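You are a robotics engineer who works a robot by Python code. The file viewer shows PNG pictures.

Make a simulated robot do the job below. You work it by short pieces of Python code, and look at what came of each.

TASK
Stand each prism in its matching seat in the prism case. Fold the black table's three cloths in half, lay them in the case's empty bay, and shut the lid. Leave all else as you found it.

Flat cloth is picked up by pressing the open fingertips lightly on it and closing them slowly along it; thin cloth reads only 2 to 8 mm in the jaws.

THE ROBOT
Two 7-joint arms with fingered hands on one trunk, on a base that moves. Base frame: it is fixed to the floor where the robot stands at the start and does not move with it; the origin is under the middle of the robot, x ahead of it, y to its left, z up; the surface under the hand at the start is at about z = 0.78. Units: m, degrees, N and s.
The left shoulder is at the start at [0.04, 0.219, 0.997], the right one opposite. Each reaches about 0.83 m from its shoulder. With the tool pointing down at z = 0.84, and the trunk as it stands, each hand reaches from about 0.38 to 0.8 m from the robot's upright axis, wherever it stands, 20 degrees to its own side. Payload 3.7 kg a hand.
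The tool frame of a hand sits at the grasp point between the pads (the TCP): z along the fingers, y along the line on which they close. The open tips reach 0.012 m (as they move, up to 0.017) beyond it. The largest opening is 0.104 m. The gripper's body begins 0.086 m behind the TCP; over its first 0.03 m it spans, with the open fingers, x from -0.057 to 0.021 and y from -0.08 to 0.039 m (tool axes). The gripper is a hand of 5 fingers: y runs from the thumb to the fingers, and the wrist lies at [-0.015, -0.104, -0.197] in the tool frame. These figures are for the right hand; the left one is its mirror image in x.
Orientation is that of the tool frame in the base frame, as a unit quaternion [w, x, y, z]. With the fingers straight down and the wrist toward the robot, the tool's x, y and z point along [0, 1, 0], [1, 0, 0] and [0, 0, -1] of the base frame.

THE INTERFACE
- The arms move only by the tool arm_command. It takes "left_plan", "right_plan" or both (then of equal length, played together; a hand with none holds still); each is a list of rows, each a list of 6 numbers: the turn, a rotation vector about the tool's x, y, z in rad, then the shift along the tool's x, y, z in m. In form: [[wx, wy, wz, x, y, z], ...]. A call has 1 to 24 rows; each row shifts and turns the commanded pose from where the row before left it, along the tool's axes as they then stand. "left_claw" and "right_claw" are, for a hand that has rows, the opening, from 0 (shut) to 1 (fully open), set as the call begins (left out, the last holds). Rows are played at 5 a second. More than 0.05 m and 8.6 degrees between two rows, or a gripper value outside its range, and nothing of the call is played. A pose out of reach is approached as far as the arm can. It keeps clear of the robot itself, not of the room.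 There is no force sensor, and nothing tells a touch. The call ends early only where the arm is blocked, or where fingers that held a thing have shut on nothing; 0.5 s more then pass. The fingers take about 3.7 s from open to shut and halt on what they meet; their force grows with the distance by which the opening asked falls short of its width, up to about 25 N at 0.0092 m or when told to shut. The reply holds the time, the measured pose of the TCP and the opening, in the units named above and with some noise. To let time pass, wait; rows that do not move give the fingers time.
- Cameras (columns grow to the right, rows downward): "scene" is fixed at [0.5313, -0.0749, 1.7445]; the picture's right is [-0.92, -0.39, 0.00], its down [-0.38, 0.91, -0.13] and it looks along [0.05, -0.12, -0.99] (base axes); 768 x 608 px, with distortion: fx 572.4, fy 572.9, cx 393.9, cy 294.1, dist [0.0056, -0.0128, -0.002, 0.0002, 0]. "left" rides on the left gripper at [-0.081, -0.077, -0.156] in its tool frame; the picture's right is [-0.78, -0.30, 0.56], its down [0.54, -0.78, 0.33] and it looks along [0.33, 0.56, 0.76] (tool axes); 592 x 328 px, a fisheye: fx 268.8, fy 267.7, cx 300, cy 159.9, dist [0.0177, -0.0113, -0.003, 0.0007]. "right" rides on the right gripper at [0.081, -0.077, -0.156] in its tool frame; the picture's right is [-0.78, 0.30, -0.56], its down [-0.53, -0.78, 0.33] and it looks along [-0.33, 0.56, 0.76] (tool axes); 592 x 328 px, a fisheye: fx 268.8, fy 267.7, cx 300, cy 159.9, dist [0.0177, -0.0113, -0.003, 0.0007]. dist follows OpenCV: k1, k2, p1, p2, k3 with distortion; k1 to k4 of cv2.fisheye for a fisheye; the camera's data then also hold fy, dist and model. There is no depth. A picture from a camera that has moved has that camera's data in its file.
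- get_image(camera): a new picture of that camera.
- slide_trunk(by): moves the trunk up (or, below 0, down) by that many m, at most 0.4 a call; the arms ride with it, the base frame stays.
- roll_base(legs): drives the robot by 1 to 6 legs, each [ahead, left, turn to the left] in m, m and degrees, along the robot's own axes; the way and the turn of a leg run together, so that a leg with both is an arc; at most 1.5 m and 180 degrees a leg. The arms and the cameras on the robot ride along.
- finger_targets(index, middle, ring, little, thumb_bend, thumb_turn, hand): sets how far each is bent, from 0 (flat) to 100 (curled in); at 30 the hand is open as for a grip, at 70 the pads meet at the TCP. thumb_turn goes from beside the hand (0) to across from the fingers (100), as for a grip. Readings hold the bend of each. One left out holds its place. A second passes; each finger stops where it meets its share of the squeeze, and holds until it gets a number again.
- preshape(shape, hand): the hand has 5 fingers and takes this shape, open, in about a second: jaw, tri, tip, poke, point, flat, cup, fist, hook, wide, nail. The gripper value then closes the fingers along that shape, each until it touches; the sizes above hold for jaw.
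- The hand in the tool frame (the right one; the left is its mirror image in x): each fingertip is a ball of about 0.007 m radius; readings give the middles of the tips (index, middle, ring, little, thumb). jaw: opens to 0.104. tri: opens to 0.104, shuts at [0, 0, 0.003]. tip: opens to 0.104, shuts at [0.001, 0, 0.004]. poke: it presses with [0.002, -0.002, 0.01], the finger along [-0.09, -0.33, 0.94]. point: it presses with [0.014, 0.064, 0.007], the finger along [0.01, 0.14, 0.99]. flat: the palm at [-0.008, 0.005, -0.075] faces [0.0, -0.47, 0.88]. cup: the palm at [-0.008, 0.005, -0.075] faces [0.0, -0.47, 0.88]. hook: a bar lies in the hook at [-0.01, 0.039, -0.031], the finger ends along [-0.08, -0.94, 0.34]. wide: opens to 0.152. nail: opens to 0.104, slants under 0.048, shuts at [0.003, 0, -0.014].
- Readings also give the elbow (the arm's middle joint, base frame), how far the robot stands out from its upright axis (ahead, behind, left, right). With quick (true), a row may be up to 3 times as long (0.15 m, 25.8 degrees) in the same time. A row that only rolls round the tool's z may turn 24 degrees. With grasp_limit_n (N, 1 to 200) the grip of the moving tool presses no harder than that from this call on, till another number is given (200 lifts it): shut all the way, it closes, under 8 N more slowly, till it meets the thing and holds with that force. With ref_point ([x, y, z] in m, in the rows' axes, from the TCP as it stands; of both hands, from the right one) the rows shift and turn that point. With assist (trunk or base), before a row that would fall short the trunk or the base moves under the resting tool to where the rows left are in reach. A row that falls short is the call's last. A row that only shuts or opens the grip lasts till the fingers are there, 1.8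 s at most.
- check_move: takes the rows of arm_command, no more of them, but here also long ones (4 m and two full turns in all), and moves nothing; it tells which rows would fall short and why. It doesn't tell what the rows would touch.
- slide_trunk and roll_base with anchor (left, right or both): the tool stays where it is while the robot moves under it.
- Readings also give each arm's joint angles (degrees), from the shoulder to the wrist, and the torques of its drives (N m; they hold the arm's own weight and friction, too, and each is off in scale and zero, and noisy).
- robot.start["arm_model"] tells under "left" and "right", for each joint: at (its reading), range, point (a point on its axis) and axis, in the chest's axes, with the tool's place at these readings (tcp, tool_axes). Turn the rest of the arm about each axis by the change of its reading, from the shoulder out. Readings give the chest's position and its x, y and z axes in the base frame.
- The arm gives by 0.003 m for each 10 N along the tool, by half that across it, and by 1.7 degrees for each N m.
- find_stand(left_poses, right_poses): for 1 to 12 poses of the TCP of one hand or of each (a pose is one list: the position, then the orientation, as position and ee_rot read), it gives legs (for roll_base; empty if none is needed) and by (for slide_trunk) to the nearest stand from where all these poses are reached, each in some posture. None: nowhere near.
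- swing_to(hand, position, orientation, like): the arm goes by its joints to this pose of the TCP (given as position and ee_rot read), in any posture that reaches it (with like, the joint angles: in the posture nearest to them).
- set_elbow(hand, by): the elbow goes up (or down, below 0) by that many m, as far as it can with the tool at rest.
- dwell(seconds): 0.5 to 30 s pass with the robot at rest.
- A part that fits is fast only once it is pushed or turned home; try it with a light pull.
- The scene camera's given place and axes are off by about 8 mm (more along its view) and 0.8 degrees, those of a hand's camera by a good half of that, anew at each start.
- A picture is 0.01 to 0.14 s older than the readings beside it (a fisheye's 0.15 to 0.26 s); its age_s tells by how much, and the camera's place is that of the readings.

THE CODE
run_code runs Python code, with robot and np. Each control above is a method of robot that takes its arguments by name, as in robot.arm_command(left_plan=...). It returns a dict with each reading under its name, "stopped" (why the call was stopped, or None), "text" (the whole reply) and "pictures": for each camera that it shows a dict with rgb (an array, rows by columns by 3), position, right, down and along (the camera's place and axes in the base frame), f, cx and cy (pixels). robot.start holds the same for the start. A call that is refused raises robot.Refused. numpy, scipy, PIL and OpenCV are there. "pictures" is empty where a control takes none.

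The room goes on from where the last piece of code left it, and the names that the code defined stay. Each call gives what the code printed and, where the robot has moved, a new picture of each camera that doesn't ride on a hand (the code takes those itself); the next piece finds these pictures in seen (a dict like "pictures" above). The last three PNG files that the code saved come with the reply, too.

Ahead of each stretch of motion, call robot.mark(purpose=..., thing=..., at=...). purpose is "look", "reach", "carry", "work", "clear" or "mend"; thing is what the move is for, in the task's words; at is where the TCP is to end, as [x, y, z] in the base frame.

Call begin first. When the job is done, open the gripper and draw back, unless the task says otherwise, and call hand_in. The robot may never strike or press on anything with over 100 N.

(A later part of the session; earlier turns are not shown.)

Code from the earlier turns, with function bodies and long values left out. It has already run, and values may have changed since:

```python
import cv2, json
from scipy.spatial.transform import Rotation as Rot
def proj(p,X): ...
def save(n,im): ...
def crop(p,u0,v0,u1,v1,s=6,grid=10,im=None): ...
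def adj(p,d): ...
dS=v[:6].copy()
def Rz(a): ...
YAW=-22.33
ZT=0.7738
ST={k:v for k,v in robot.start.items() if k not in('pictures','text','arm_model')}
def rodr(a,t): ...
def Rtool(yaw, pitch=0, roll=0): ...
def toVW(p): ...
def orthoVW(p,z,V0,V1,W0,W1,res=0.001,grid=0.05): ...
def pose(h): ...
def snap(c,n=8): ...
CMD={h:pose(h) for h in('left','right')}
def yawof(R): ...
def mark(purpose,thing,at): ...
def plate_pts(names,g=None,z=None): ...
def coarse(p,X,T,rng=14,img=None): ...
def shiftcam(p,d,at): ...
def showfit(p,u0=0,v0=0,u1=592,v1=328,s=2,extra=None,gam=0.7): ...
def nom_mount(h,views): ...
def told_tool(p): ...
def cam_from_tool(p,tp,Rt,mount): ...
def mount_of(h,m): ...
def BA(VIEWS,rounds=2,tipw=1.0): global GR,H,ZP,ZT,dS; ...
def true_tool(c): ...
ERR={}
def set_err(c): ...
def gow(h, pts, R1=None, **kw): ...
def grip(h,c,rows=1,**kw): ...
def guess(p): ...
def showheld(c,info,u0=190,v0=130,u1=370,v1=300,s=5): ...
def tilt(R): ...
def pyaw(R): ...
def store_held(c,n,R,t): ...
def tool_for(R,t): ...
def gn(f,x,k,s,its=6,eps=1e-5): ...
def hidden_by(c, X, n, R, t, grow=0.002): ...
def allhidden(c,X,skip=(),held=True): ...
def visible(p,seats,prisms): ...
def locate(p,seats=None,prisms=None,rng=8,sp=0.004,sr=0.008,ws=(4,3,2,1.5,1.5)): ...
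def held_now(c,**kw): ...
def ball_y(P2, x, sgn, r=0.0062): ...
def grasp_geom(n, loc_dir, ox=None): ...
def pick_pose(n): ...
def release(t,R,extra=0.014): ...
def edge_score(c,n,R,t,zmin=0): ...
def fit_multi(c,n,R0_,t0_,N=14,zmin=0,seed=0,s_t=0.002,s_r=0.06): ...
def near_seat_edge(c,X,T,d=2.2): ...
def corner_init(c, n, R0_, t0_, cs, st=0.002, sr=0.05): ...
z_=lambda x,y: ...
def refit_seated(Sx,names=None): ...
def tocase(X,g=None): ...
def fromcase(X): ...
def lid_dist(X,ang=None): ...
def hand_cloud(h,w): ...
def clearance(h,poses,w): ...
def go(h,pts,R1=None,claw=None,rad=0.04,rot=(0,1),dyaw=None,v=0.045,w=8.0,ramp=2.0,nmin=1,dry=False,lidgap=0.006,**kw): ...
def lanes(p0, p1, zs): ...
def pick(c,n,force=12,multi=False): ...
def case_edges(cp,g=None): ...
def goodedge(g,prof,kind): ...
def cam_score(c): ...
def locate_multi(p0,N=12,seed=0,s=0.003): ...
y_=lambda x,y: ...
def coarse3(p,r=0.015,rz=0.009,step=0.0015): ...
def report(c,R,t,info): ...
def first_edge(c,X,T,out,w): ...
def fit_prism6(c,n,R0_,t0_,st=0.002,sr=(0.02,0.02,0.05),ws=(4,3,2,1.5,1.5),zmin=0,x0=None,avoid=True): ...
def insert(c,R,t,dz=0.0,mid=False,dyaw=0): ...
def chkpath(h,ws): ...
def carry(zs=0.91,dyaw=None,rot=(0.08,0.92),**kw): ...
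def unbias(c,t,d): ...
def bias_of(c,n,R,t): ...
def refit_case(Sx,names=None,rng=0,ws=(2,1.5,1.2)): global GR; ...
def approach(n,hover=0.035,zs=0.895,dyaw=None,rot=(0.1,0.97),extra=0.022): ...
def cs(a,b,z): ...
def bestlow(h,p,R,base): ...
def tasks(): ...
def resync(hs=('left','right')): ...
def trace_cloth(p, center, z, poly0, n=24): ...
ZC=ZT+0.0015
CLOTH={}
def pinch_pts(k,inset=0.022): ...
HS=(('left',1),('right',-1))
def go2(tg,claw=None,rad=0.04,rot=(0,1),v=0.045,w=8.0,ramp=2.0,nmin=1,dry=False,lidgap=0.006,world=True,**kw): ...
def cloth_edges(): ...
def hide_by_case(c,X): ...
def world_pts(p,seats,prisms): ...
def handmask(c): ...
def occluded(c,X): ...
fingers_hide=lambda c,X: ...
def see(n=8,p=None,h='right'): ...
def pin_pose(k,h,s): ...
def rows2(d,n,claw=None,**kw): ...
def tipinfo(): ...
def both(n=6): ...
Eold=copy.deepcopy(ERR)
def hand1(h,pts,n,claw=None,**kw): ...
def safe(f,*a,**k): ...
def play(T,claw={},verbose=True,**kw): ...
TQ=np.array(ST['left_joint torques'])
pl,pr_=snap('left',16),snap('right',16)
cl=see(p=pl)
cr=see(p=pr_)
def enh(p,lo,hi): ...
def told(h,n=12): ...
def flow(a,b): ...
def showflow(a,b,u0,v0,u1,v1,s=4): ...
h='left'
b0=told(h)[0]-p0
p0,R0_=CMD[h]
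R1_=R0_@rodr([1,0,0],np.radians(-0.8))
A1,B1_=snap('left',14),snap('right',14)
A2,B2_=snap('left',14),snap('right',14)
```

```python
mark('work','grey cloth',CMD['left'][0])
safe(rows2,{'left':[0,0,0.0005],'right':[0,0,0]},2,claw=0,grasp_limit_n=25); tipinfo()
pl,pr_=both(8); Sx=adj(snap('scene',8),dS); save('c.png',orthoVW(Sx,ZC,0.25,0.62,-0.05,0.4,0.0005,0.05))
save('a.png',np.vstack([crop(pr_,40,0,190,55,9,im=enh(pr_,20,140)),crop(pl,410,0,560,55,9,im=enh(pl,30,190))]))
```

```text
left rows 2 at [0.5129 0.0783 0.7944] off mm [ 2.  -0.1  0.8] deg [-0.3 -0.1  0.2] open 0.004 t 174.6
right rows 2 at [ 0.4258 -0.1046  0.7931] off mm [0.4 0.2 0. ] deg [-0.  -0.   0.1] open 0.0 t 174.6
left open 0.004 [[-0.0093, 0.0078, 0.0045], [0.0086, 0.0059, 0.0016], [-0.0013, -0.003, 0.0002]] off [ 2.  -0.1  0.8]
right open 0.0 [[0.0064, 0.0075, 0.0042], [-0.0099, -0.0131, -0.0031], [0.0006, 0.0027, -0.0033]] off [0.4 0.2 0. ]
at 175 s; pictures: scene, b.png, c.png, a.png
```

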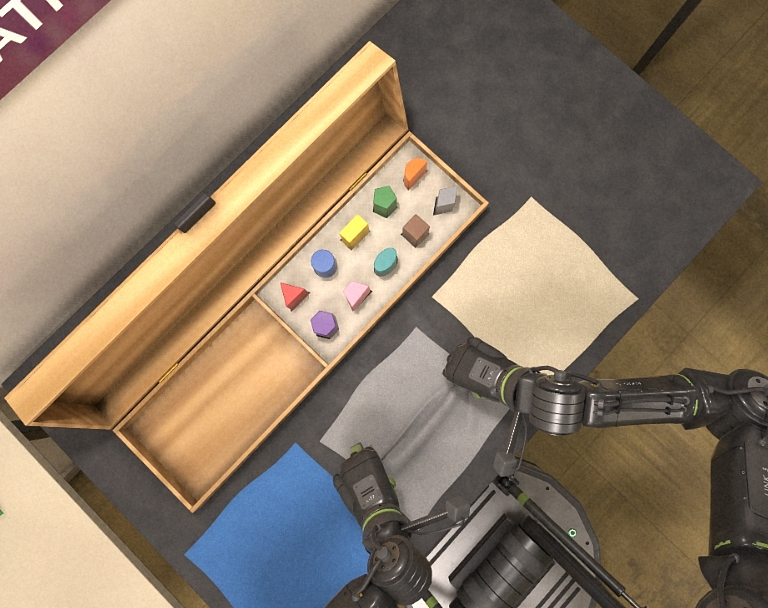

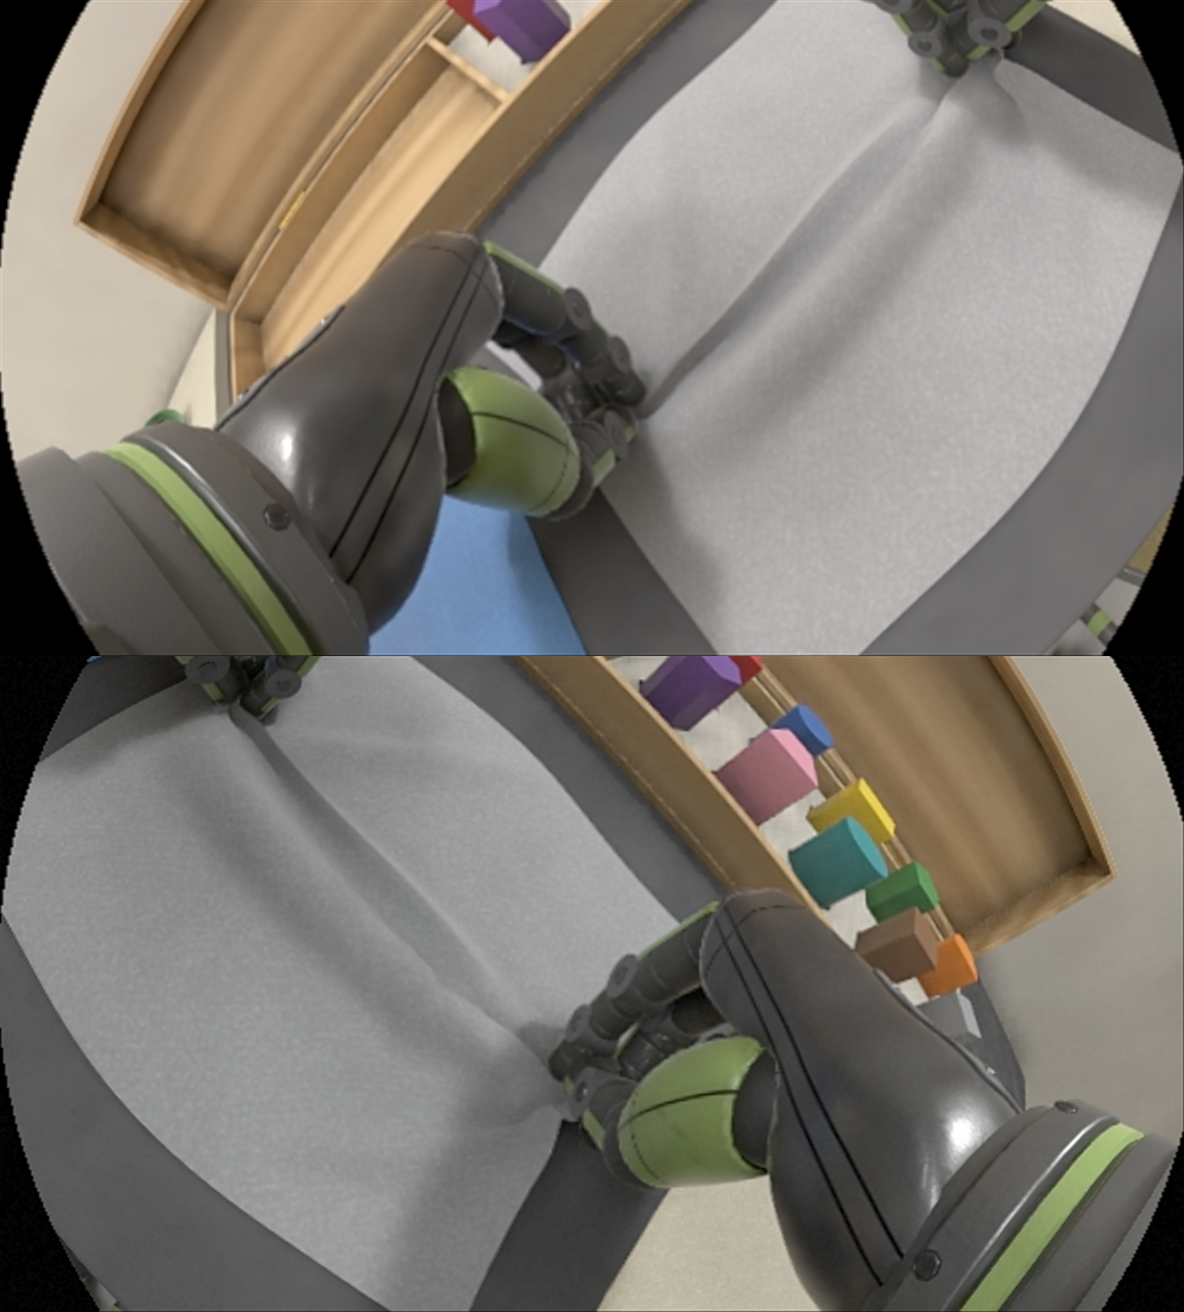

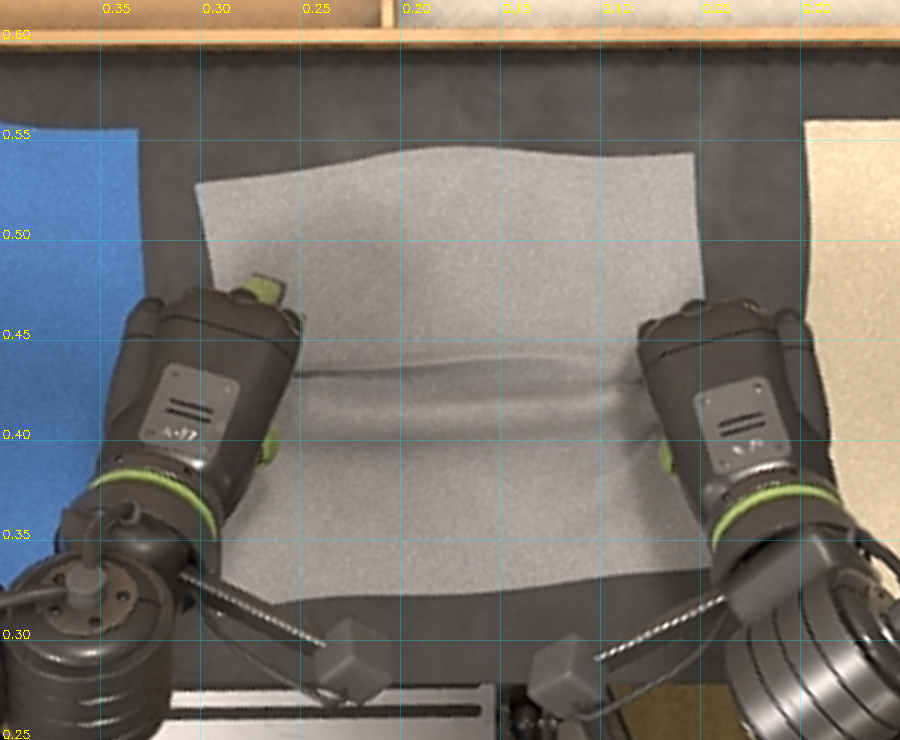

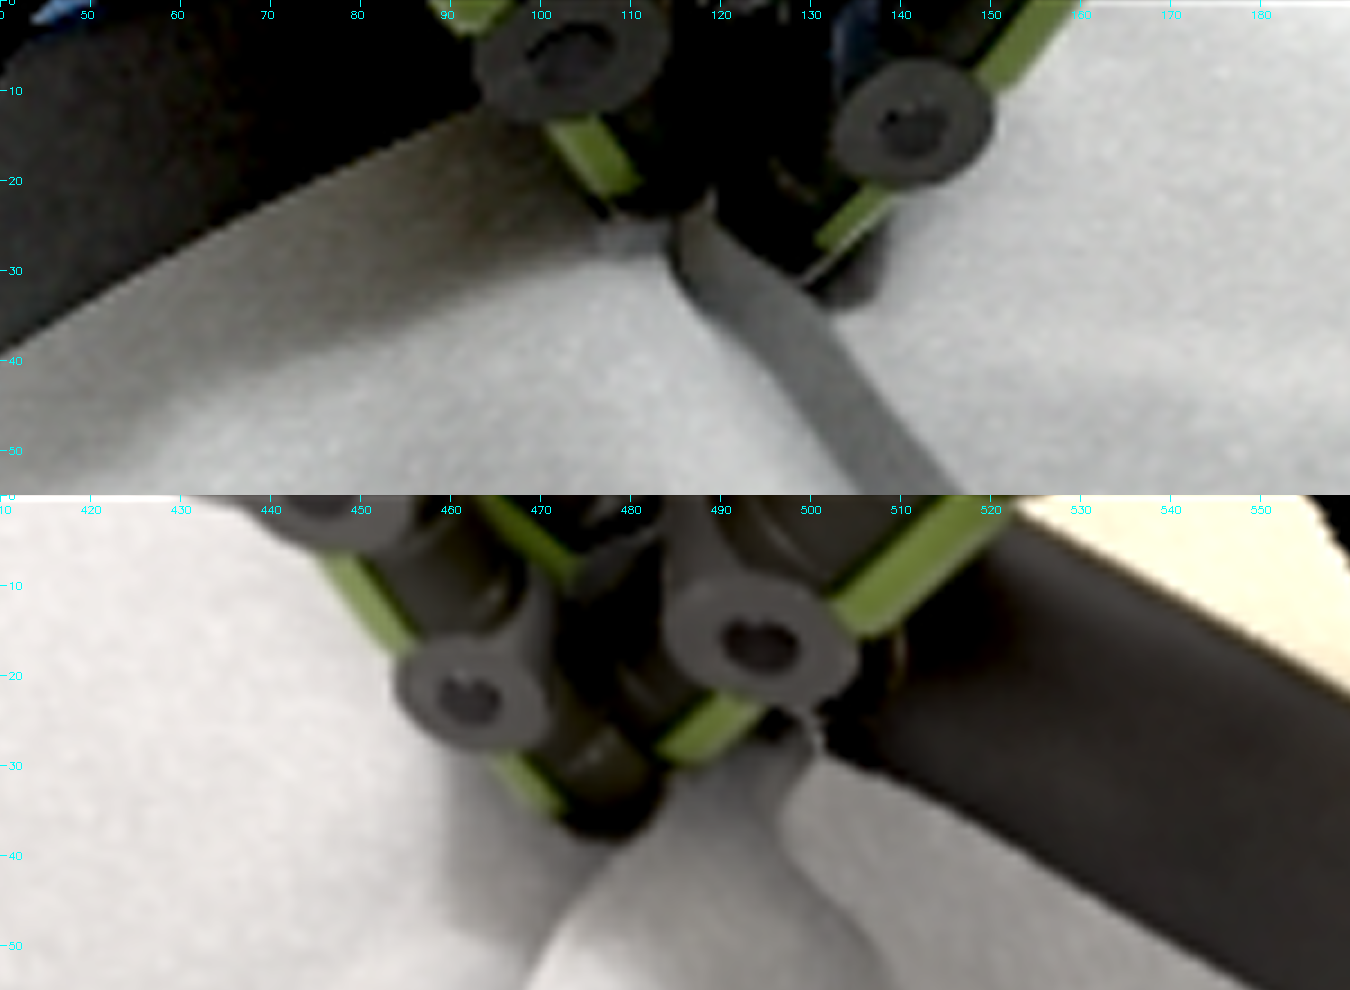

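```python
import inspect
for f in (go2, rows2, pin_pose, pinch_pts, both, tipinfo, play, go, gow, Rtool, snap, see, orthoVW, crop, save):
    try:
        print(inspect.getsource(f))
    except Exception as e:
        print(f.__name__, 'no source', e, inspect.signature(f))
print({k:(v if not isinstance(v,dict) else '...') for k,v in ST.items()})
```

```text
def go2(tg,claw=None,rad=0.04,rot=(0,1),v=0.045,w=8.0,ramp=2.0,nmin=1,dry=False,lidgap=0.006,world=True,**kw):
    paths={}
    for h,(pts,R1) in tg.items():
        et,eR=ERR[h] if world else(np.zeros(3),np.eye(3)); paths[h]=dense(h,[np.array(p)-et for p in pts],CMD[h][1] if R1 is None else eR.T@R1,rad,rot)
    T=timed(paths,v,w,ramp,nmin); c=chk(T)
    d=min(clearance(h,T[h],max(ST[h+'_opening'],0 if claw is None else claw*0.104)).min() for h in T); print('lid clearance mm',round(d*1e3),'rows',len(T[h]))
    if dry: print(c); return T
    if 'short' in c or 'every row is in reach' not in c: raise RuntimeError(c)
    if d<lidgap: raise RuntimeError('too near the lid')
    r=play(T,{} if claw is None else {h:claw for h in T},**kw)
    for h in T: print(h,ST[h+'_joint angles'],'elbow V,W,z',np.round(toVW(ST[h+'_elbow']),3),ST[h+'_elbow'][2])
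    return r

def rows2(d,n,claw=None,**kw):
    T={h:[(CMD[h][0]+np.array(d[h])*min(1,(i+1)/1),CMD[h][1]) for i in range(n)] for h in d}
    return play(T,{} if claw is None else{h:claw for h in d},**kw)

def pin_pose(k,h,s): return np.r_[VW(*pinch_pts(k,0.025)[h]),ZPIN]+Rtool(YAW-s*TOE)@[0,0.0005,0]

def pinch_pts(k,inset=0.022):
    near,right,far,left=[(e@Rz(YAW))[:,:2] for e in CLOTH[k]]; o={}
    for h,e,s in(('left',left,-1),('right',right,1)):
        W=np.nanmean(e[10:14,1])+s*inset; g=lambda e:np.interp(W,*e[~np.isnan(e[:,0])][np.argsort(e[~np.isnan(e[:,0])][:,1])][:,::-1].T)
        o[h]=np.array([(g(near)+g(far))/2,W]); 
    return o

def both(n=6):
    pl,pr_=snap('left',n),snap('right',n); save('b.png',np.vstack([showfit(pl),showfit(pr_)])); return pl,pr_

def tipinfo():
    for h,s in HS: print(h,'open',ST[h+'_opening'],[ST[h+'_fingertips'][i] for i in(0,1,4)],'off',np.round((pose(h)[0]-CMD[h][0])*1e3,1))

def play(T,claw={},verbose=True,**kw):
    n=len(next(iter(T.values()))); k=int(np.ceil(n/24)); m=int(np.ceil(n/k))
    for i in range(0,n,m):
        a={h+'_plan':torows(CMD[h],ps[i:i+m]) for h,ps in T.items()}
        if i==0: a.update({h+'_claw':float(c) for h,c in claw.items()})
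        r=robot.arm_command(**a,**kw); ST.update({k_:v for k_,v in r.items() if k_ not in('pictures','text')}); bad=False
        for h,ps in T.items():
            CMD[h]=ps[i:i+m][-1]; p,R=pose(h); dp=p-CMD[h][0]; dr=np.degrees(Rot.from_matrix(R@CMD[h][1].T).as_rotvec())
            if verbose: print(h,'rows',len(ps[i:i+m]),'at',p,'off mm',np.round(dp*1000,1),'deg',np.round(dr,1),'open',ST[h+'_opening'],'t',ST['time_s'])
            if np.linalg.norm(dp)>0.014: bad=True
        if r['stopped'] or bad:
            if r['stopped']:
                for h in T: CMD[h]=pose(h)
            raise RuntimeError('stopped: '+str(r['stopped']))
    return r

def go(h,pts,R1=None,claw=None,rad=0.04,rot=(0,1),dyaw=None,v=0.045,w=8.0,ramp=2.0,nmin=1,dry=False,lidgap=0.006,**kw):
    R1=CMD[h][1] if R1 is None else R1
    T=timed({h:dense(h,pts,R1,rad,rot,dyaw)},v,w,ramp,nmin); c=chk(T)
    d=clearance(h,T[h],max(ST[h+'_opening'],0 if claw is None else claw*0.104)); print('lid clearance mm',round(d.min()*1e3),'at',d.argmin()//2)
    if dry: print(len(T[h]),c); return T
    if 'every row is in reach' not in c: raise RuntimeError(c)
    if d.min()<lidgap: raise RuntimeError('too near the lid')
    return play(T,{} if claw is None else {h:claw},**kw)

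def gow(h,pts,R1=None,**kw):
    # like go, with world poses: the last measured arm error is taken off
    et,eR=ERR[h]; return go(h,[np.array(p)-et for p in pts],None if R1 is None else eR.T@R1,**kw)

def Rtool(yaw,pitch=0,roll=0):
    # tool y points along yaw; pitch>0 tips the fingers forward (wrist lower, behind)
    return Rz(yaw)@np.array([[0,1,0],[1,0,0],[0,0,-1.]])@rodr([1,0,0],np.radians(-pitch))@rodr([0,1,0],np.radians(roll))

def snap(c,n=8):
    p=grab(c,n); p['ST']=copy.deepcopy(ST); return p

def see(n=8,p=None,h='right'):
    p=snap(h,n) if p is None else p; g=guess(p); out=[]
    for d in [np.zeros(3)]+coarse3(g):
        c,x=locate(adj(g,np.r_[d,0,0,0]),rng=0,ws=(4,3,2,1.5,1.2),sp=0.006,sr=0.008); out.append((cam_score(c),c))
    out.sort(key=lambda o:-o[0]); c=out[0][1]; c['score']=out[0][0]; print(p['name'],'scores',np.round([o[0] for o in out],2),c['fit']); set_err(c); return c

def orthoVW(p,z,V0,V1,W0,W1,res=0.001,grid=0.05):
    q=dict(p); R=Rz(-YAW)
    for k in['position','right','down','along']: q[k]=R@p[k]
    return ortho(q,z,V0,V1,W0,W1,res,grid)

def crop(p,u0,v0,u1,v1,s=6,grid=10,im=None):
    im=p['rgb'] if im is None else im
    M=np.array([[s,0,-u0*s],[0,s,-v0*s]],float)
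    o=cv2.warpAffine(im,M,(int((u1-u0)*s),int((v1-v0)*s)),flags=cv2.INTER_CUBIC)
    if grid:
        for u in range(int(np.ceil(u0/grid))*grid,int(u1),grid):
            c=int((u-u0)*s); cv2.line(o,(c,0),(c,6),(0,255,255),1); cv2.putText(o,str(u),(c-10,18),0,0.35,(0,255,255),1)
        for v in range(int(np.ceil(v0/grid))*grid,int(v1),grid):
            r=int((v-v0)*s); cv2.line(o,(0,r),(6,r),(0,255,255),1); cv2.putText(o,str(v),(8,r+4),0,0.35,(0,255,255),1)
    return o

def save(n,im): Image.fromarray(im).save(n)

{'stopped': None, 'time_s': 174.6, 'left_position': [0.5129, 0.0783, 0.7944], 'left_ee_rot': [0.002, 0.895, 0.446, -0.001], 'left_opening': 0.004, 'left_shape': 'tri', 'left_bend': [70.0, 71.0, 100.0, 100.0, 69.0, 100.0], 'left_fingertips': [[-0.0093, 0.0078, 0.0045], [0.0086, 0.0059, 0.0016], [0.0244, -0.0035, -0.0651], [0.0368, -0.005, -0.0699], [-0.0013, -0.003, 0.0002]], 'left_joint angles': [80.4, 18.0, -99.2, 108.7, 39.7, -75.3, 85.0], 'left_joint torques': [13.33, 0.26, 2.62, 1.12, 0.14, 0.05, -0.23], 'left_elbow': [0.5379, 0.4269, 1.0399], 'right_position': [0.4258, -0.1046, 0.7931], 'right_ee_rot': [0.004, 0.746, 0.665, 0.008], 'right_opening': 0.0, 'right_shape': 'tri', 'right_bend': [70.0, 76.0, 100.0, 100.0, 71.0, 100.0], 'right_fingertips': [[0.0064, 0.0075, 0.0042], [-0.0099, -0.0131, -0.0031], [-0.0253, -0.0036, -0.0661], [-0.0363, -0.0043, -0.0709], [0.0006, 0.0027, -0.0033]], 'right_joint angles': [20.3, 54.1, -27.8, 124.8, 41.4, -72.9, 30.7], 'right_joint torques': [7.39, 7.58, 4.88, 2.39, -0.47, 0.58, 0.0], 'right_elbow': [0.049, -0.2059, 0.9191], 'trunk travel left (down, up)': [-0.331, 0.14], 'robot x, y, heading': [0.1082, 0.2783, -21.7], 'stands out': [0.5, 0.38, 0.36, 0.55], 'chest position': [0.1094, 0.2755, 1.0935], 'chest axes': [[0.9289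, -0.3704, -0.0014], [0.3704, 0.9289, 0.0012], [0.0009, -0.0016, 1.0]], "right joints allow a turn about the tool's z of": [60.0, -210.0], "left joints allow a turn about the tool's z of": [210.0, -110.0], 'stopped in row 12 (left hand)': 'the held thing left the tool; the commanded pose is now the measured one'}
at 175 s; pictures: none, as the robot has not moved
```

```python
Sx=adj(snap('scene',8),dS)
save('s.png',orthoVW(Sx,ZT,0.25,0.85,-0.30,0.63,res=0.001))
pl,pr_=snap('left',8),snap('right',8)
def tipcrop(p,h):
    c=proj(p,np.array([pose(h)[0]]))[0]
    print(h,c)
    return crop(p,c[0]-80,c[1]-60,c[0]+80,c[1]+50,s=5)
save('t.png',np.hstack([tipcrop(pl,'left'),tipcrop(pr_,'right')]))
save('b.png',np.vstack([cv2.resize(pl['rgb'],None,fx=1.6,fy=1.6),cv2.resize(pr_['rgb'],None,fx=1.6,fy=1.6)]))
```

```text
left [296.8498 207.5934]
right [300.3283 207.4212]
Traceback (most recent call last):
  File "code82", line 8, in <module>
    save('t.png',np.hstack([tipcrop(pl,'left'),tipcrop(pr_,'right')]))
                 ~~~~~~~~~^^^^^^^^^^^^^^^^^^^^^^^^^^^^^^^^^^^^^^^^^^^
ValueError: all the input array dimensions except for the concatenation axis must match exactly, but along dimension 0, the array at index 0 has size 549 and the array at index 1 has size 550
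at 175 s; pictures: s.png
```

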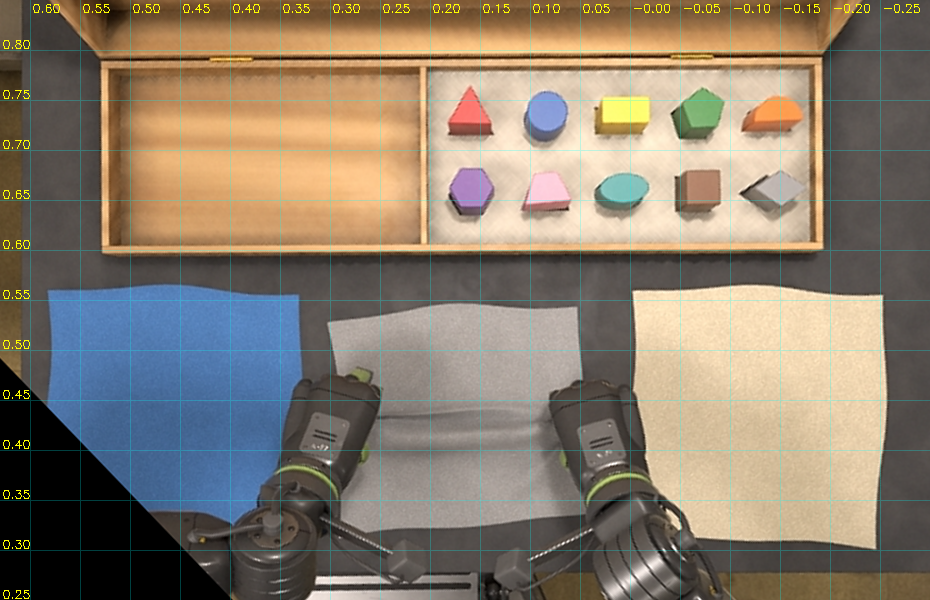

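```python
def tipcrop(p,h=None):
    return crop(p,215,150,375,260,s=5)
save('t.png',np.hstack([tipcrop(pl),tipcrop(pr_)]))
save('b.png',np.vstack([cv2.resize(pl['rgb'],None,fx=1.6,fy=1.6),cv2.resize(pr_['rgb'],None,fx=1.6,fy=1.6)]))
```

```text
at 175 s; pictures: t.png, b.png
```

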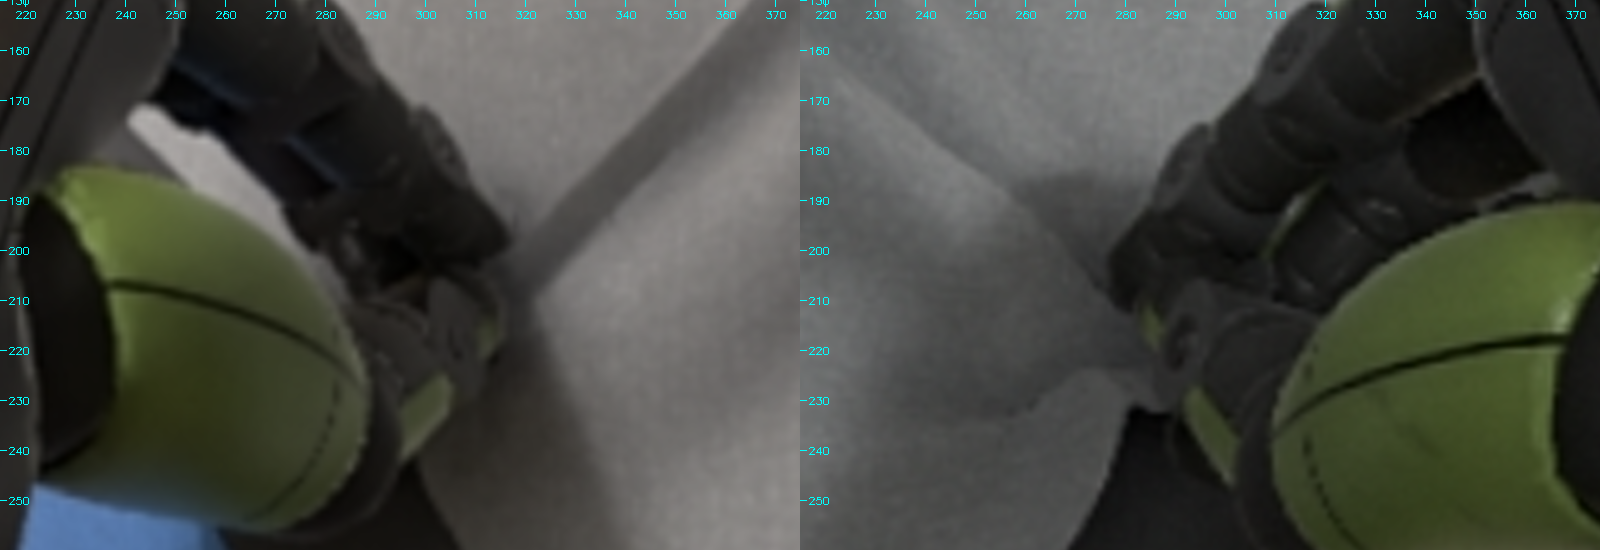

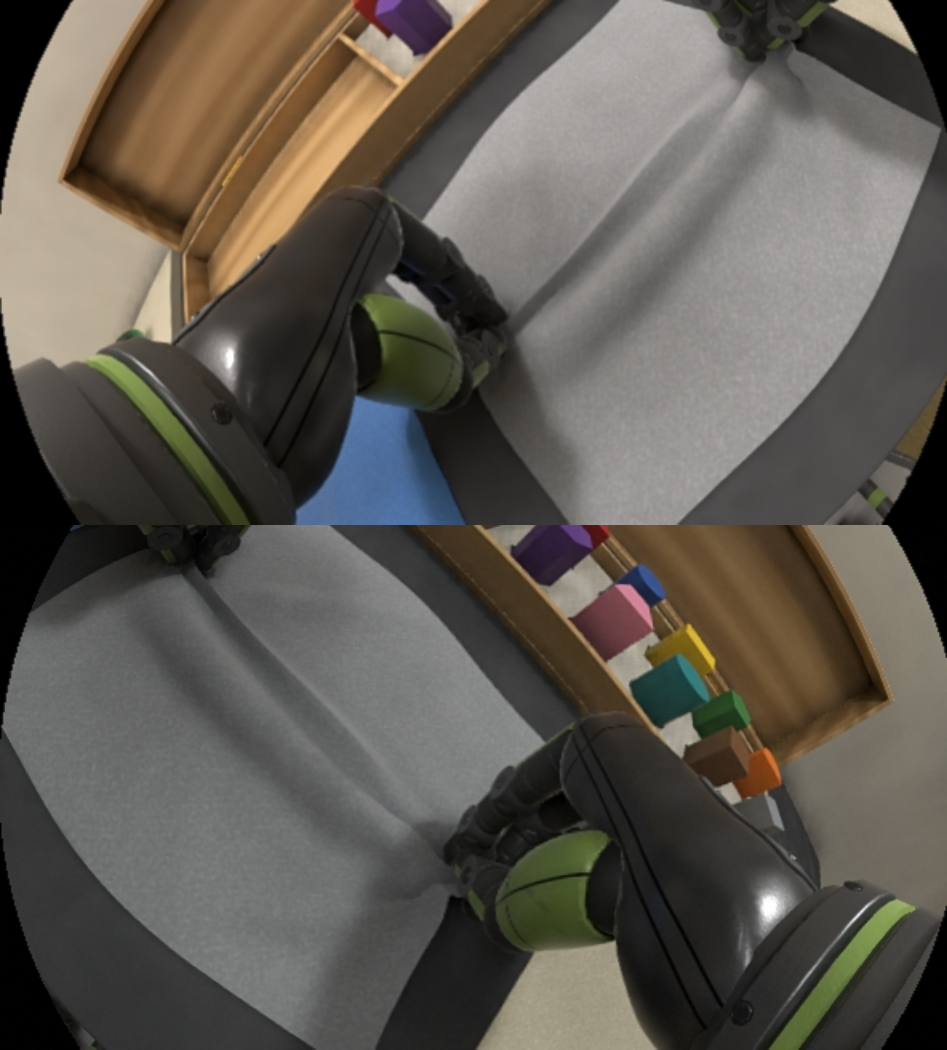

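```python
print(CMD)
mark('work','grey cloth',list(CMD['right'][0]+[0,0,0.03]))
T={h:[(CMD[h][0]+[0,0,dz],CMD[h][1]) for dz in (0.003,0.008,0.015,0.023,0.030)] for h,s in HS}
safe(play,T)
tipinfo()
pl,pr_=snap('left',6),snap('right',6)
save('t.png',np.hstack([tipcrop(pl),tipcrop(pr_)]))
save('b.png',np.vstack([cv2.resize(pl['rgb'],None,fx=1.6,fy=1.6),cv2.resize(pr_['rgb'],None,fx=1.6,fy=1.6)]))
```

```text
{'left': (array([0.5109, 0.0784, 0.7936]), array([[ 0.6043,  0.7968, -0.0017],
       [ 0.7968, -0.6043,  0.0002],
       [-0.0009, -0.0015, -1.    ]])), 'right': (array([ 0.4254, -0.1048,  0.7931]), array([[ 0.1157,  0.9931,  0.0173],
       [ 0.9933, -0.1158,  0.0047],
       [ 0.0066,  0.0166, -0.9998]]))}
left rows 5 at [0.5118 0.0782 0.8224] off mm [ 0.9 -0.2 -1.2] deg [-0.1 -0.1  0. ] open 0.0036 t 176.7
right rows 5 at [ 0.4255 -0.1049  0.8231] off mm [ 0.1 -0.1  0. ] deg [-0.1  0.1 -0.1] open 0.0 t 176.7
left open 0.0036 [[-0.0029, 0.0081, 0.0045], [0.0101, 0.0049, 0.0001], [0.0004, -0.0027, 0.0001]] off [ 0.9 -0.2 -1.2]
right open 0.0 [[0.0025, 0.0092, 0.0038], [-0.0102, -0.012, -0.0052], [0.0, 0.0031, -0.0028]] off [ 0.1 -0.1  0. ]
at 177 s; pictures: scene, t.png, b.png
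```

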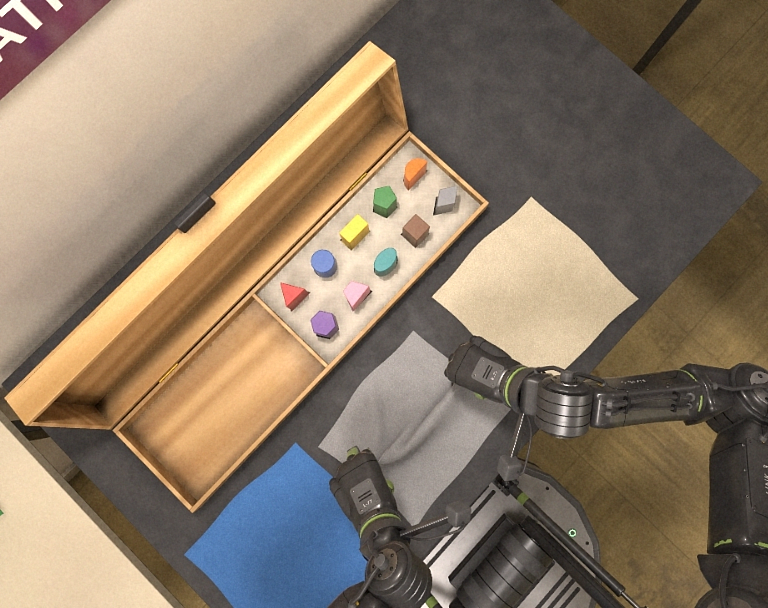

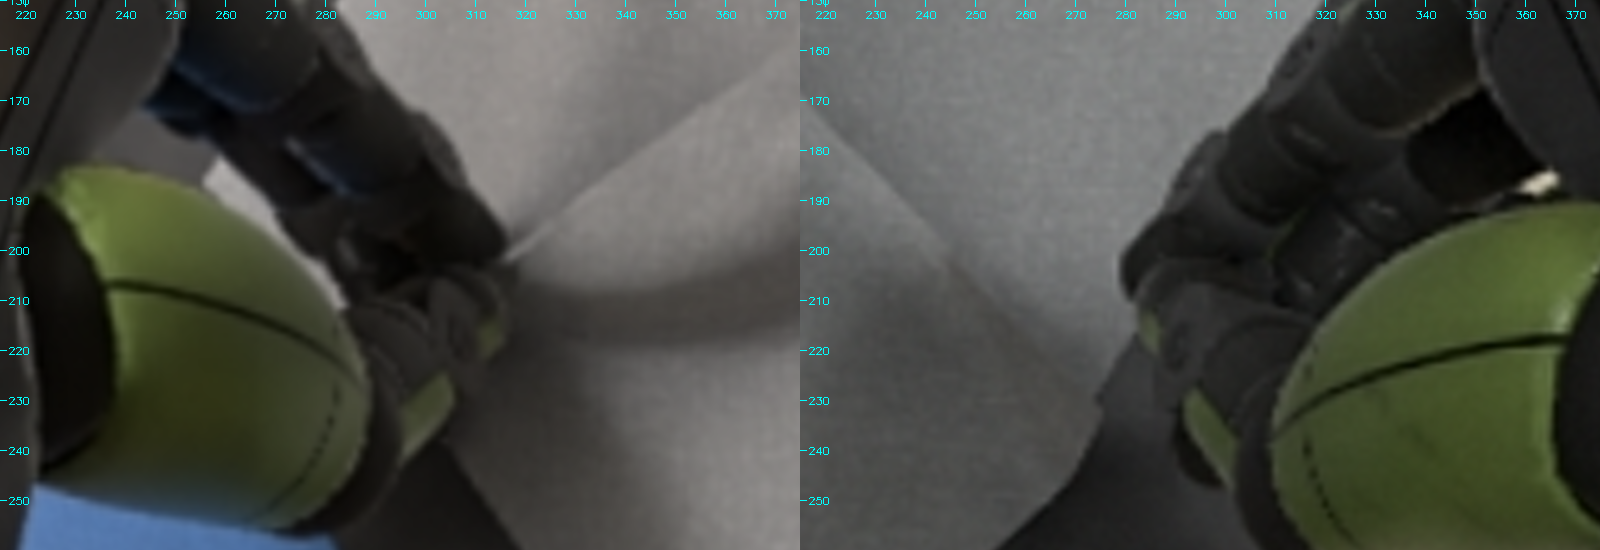

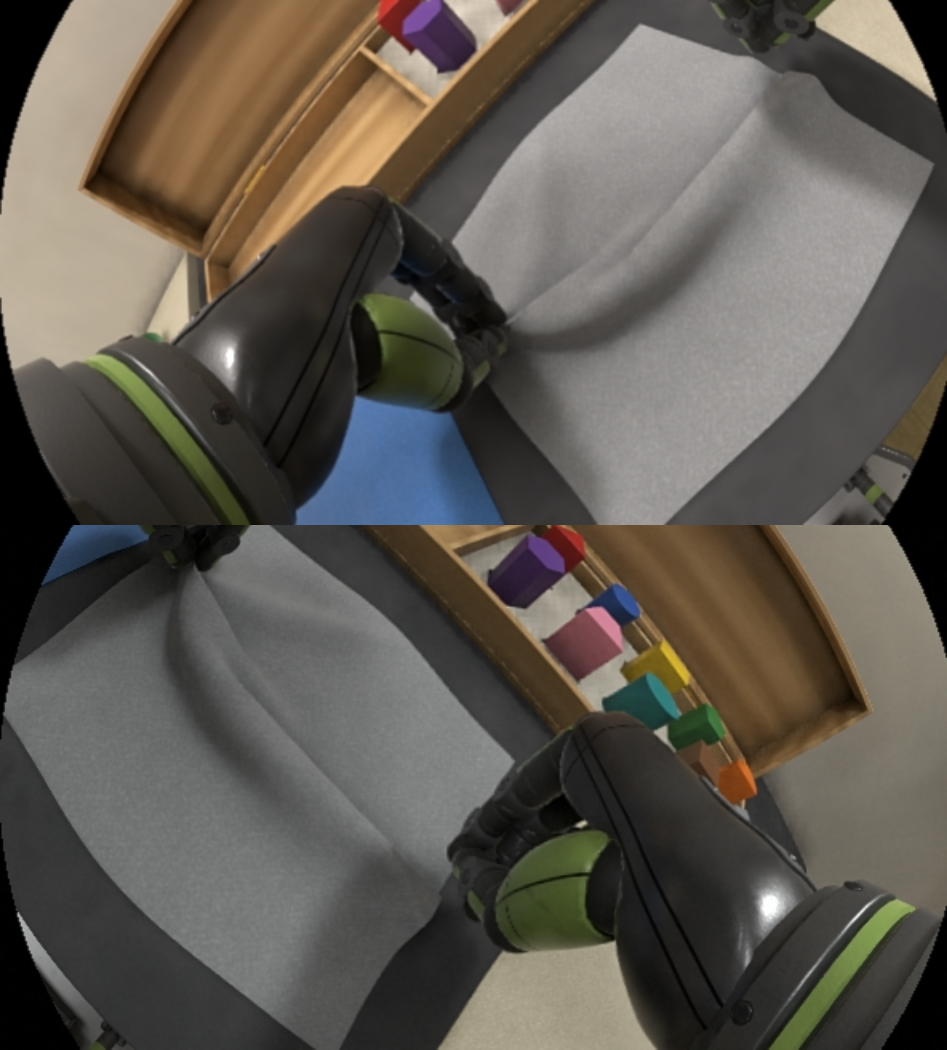

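```python
Sx=adj(snap('scene',8),dS)
save('s.png',orthoVW(Sx,ZT,0.27,0.62,-0.02,0.36,res=0.0004,grid=0.02))
cl=see(p=pl,h='left'); cr=see(p=pr_,h='right')
for h,c in (('left',cl),('right',cr)):
    t=true_tool(c); print(h,np.round(toVW(t[0]),4),t[0][2],yawof(t[1]),ERR[h][0])
save('t.png',np.hstack([orthoVW(cl,ZT,0.27,0.62,-0.02,0.36,res=0.0005,grid=0.02),orthoVW(cr,ZT,0.27,0.62,-0.02,0.36,res=0.0005,grid=0.02)]))
```

```text
left scores [0.57 0.57 0.57 0.57 0.48] (265, 288, 373, 0.3)
err mm [-5.5  1.6 -7.7] deg [-0.58  1.29 -0.12]
right scores [0.67 0.67 0.67 0.67 0.67] (663, 714, 802, 0.27)
err mm [-1.8 -2.5 -6.1] deg [-0.5   0.5  -0.62]
left [0.4371 0.2661] 0.8158663749925752 -37.29623958669916 [-0.0055  0.0016 -0.0077]
right [0.4326 0.0617] 0.8169766235568189 -7.2678265182971575 [-0.0018 -0.0025 -0.0061]
at 177 s; pictures: s.png, t.png
```

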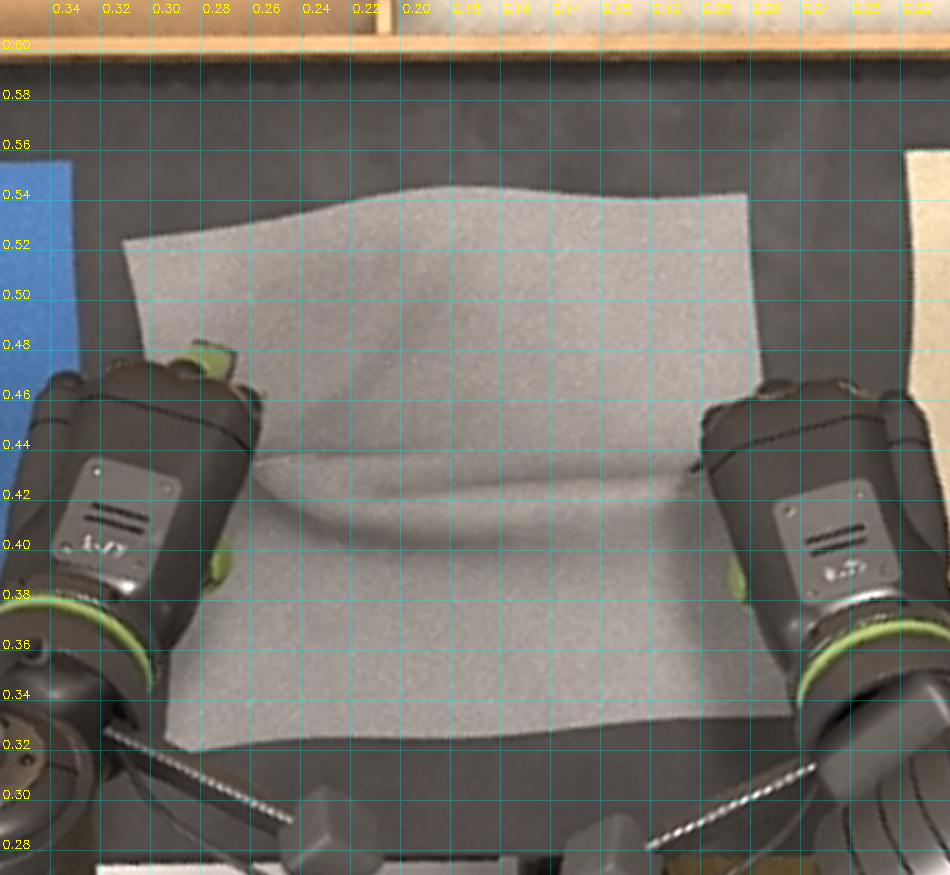

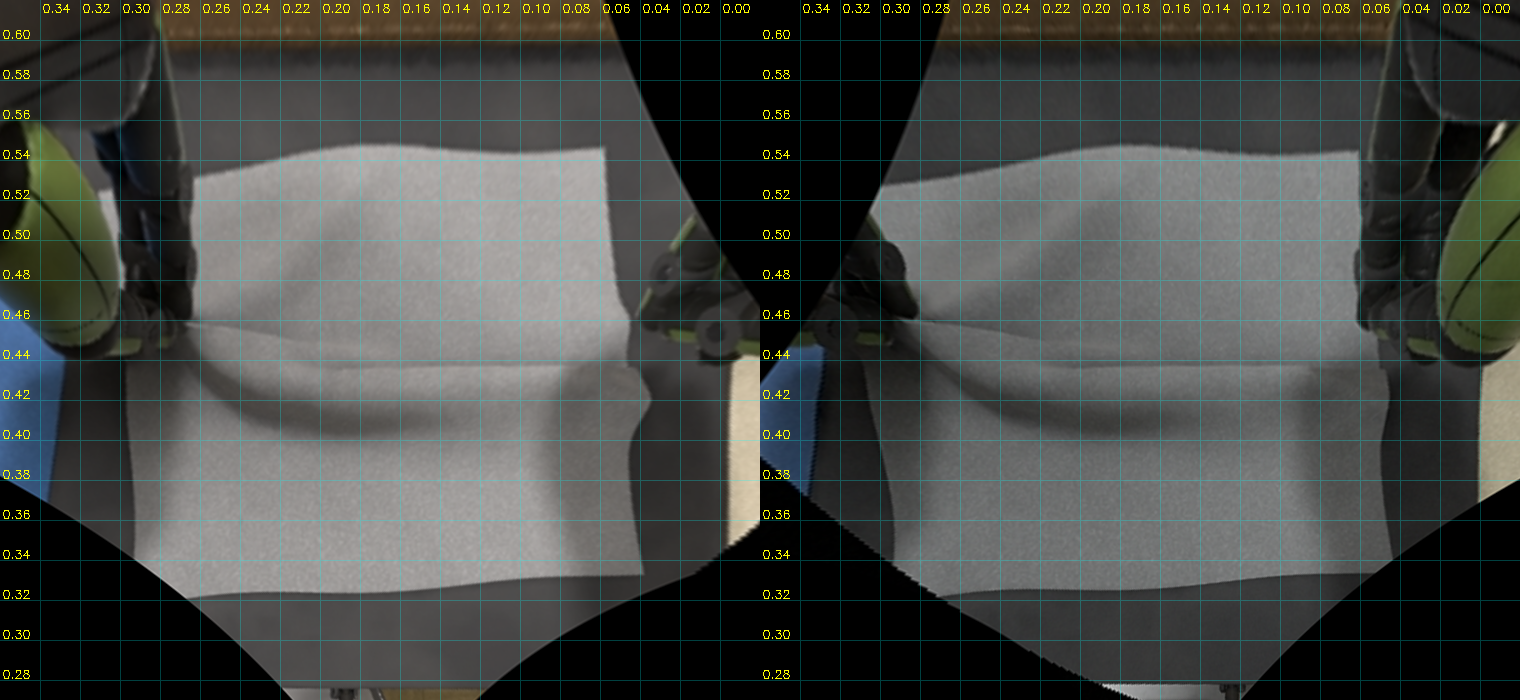

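```python
pl=snap('left',16); cl2=dict(cl); cl2['rgb']=pl['rgb']
Vs=np.arange(0.32,0.56,0.00025); Zs=np.arange(ZT+0.04,ZT-0.01,-0.00025)
VV,ZZ=np.meshgrid(Vs,Zs); WW=0.0455+(VV-0.333)/(0.545-0.333)*(0.0595-0.0455)
xy=np.stack([VV,WW],-1)@Rz(YAW)[:2,:2].T
P=np.dstack([xy,ZZ]).reshape(-1,3); uv=proj(cl2,P).reshape(*VV.shape,2).astype(np.float32)
im=cv2.remap(cl2['rgb'],uv[...,0],uv[...,1],cv2.INTER_CUBIC); im=cv2.resize(im,None,fx=1.6,fy=1.6)
im=np.clip(im.astype(float)*1.5,0,255).astype(np.uint8)
for v in np.arange(0.32,0.56,0.02):
    c=int((v-0.32)/0.00025*1.6); cv2.line(im,(c,0),(c,12),(0,255,255),1); cv2.putText(im,'%.2f'%v,(c+2,24),0,0.4,(0,255,255),1)
for z in np.arange(0,0.04,0.01):
    r=int((0.04-z)/0.00025*1.6); cv2.line(im,(0,r),(im.shape[1],r),(0,160,160),1)
save('s.png',im)
save('t.png',crop(pl,380,0,592,130,s=7))
for k in CLOTH:
    near,right,far,left=[(e@Rz(YAW))[:,:2] for e in CLOTH[k]]
    print(k,'near',np.round(near[[0,-1]],3).tolist(),'far',np.round(far[[0,-1]],3).tolist(),'lenV',np.nanmean(far[:,0])-np.nanmean(near[:,0]),'lenW',np.nanmean(left[:,1])-np.nanmean(right[:,1]))
```

```text
beige near [[0.308, -0.005], [0.302, -0.24]] far [[0.555, -0.24], [0.56, -0.006]] lenV 0.2509568005230598 lenW 0.2506442596744441
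grey near [[0.308, 0.289], [0.303, 0.053]] far [[0.555, 0.054], [0.56, 0.289]] lenV 0.25093790623547957 lenW 0.2507968012699657
blue near [[0.31, 0.574], [0.302, 0.34]] far [[0.555, 0.34], [0.56, 0.576]] lenV 0.25052393219570507 lenW 0.251361108935142
at 177 s; pictures: s.png, t.png
```

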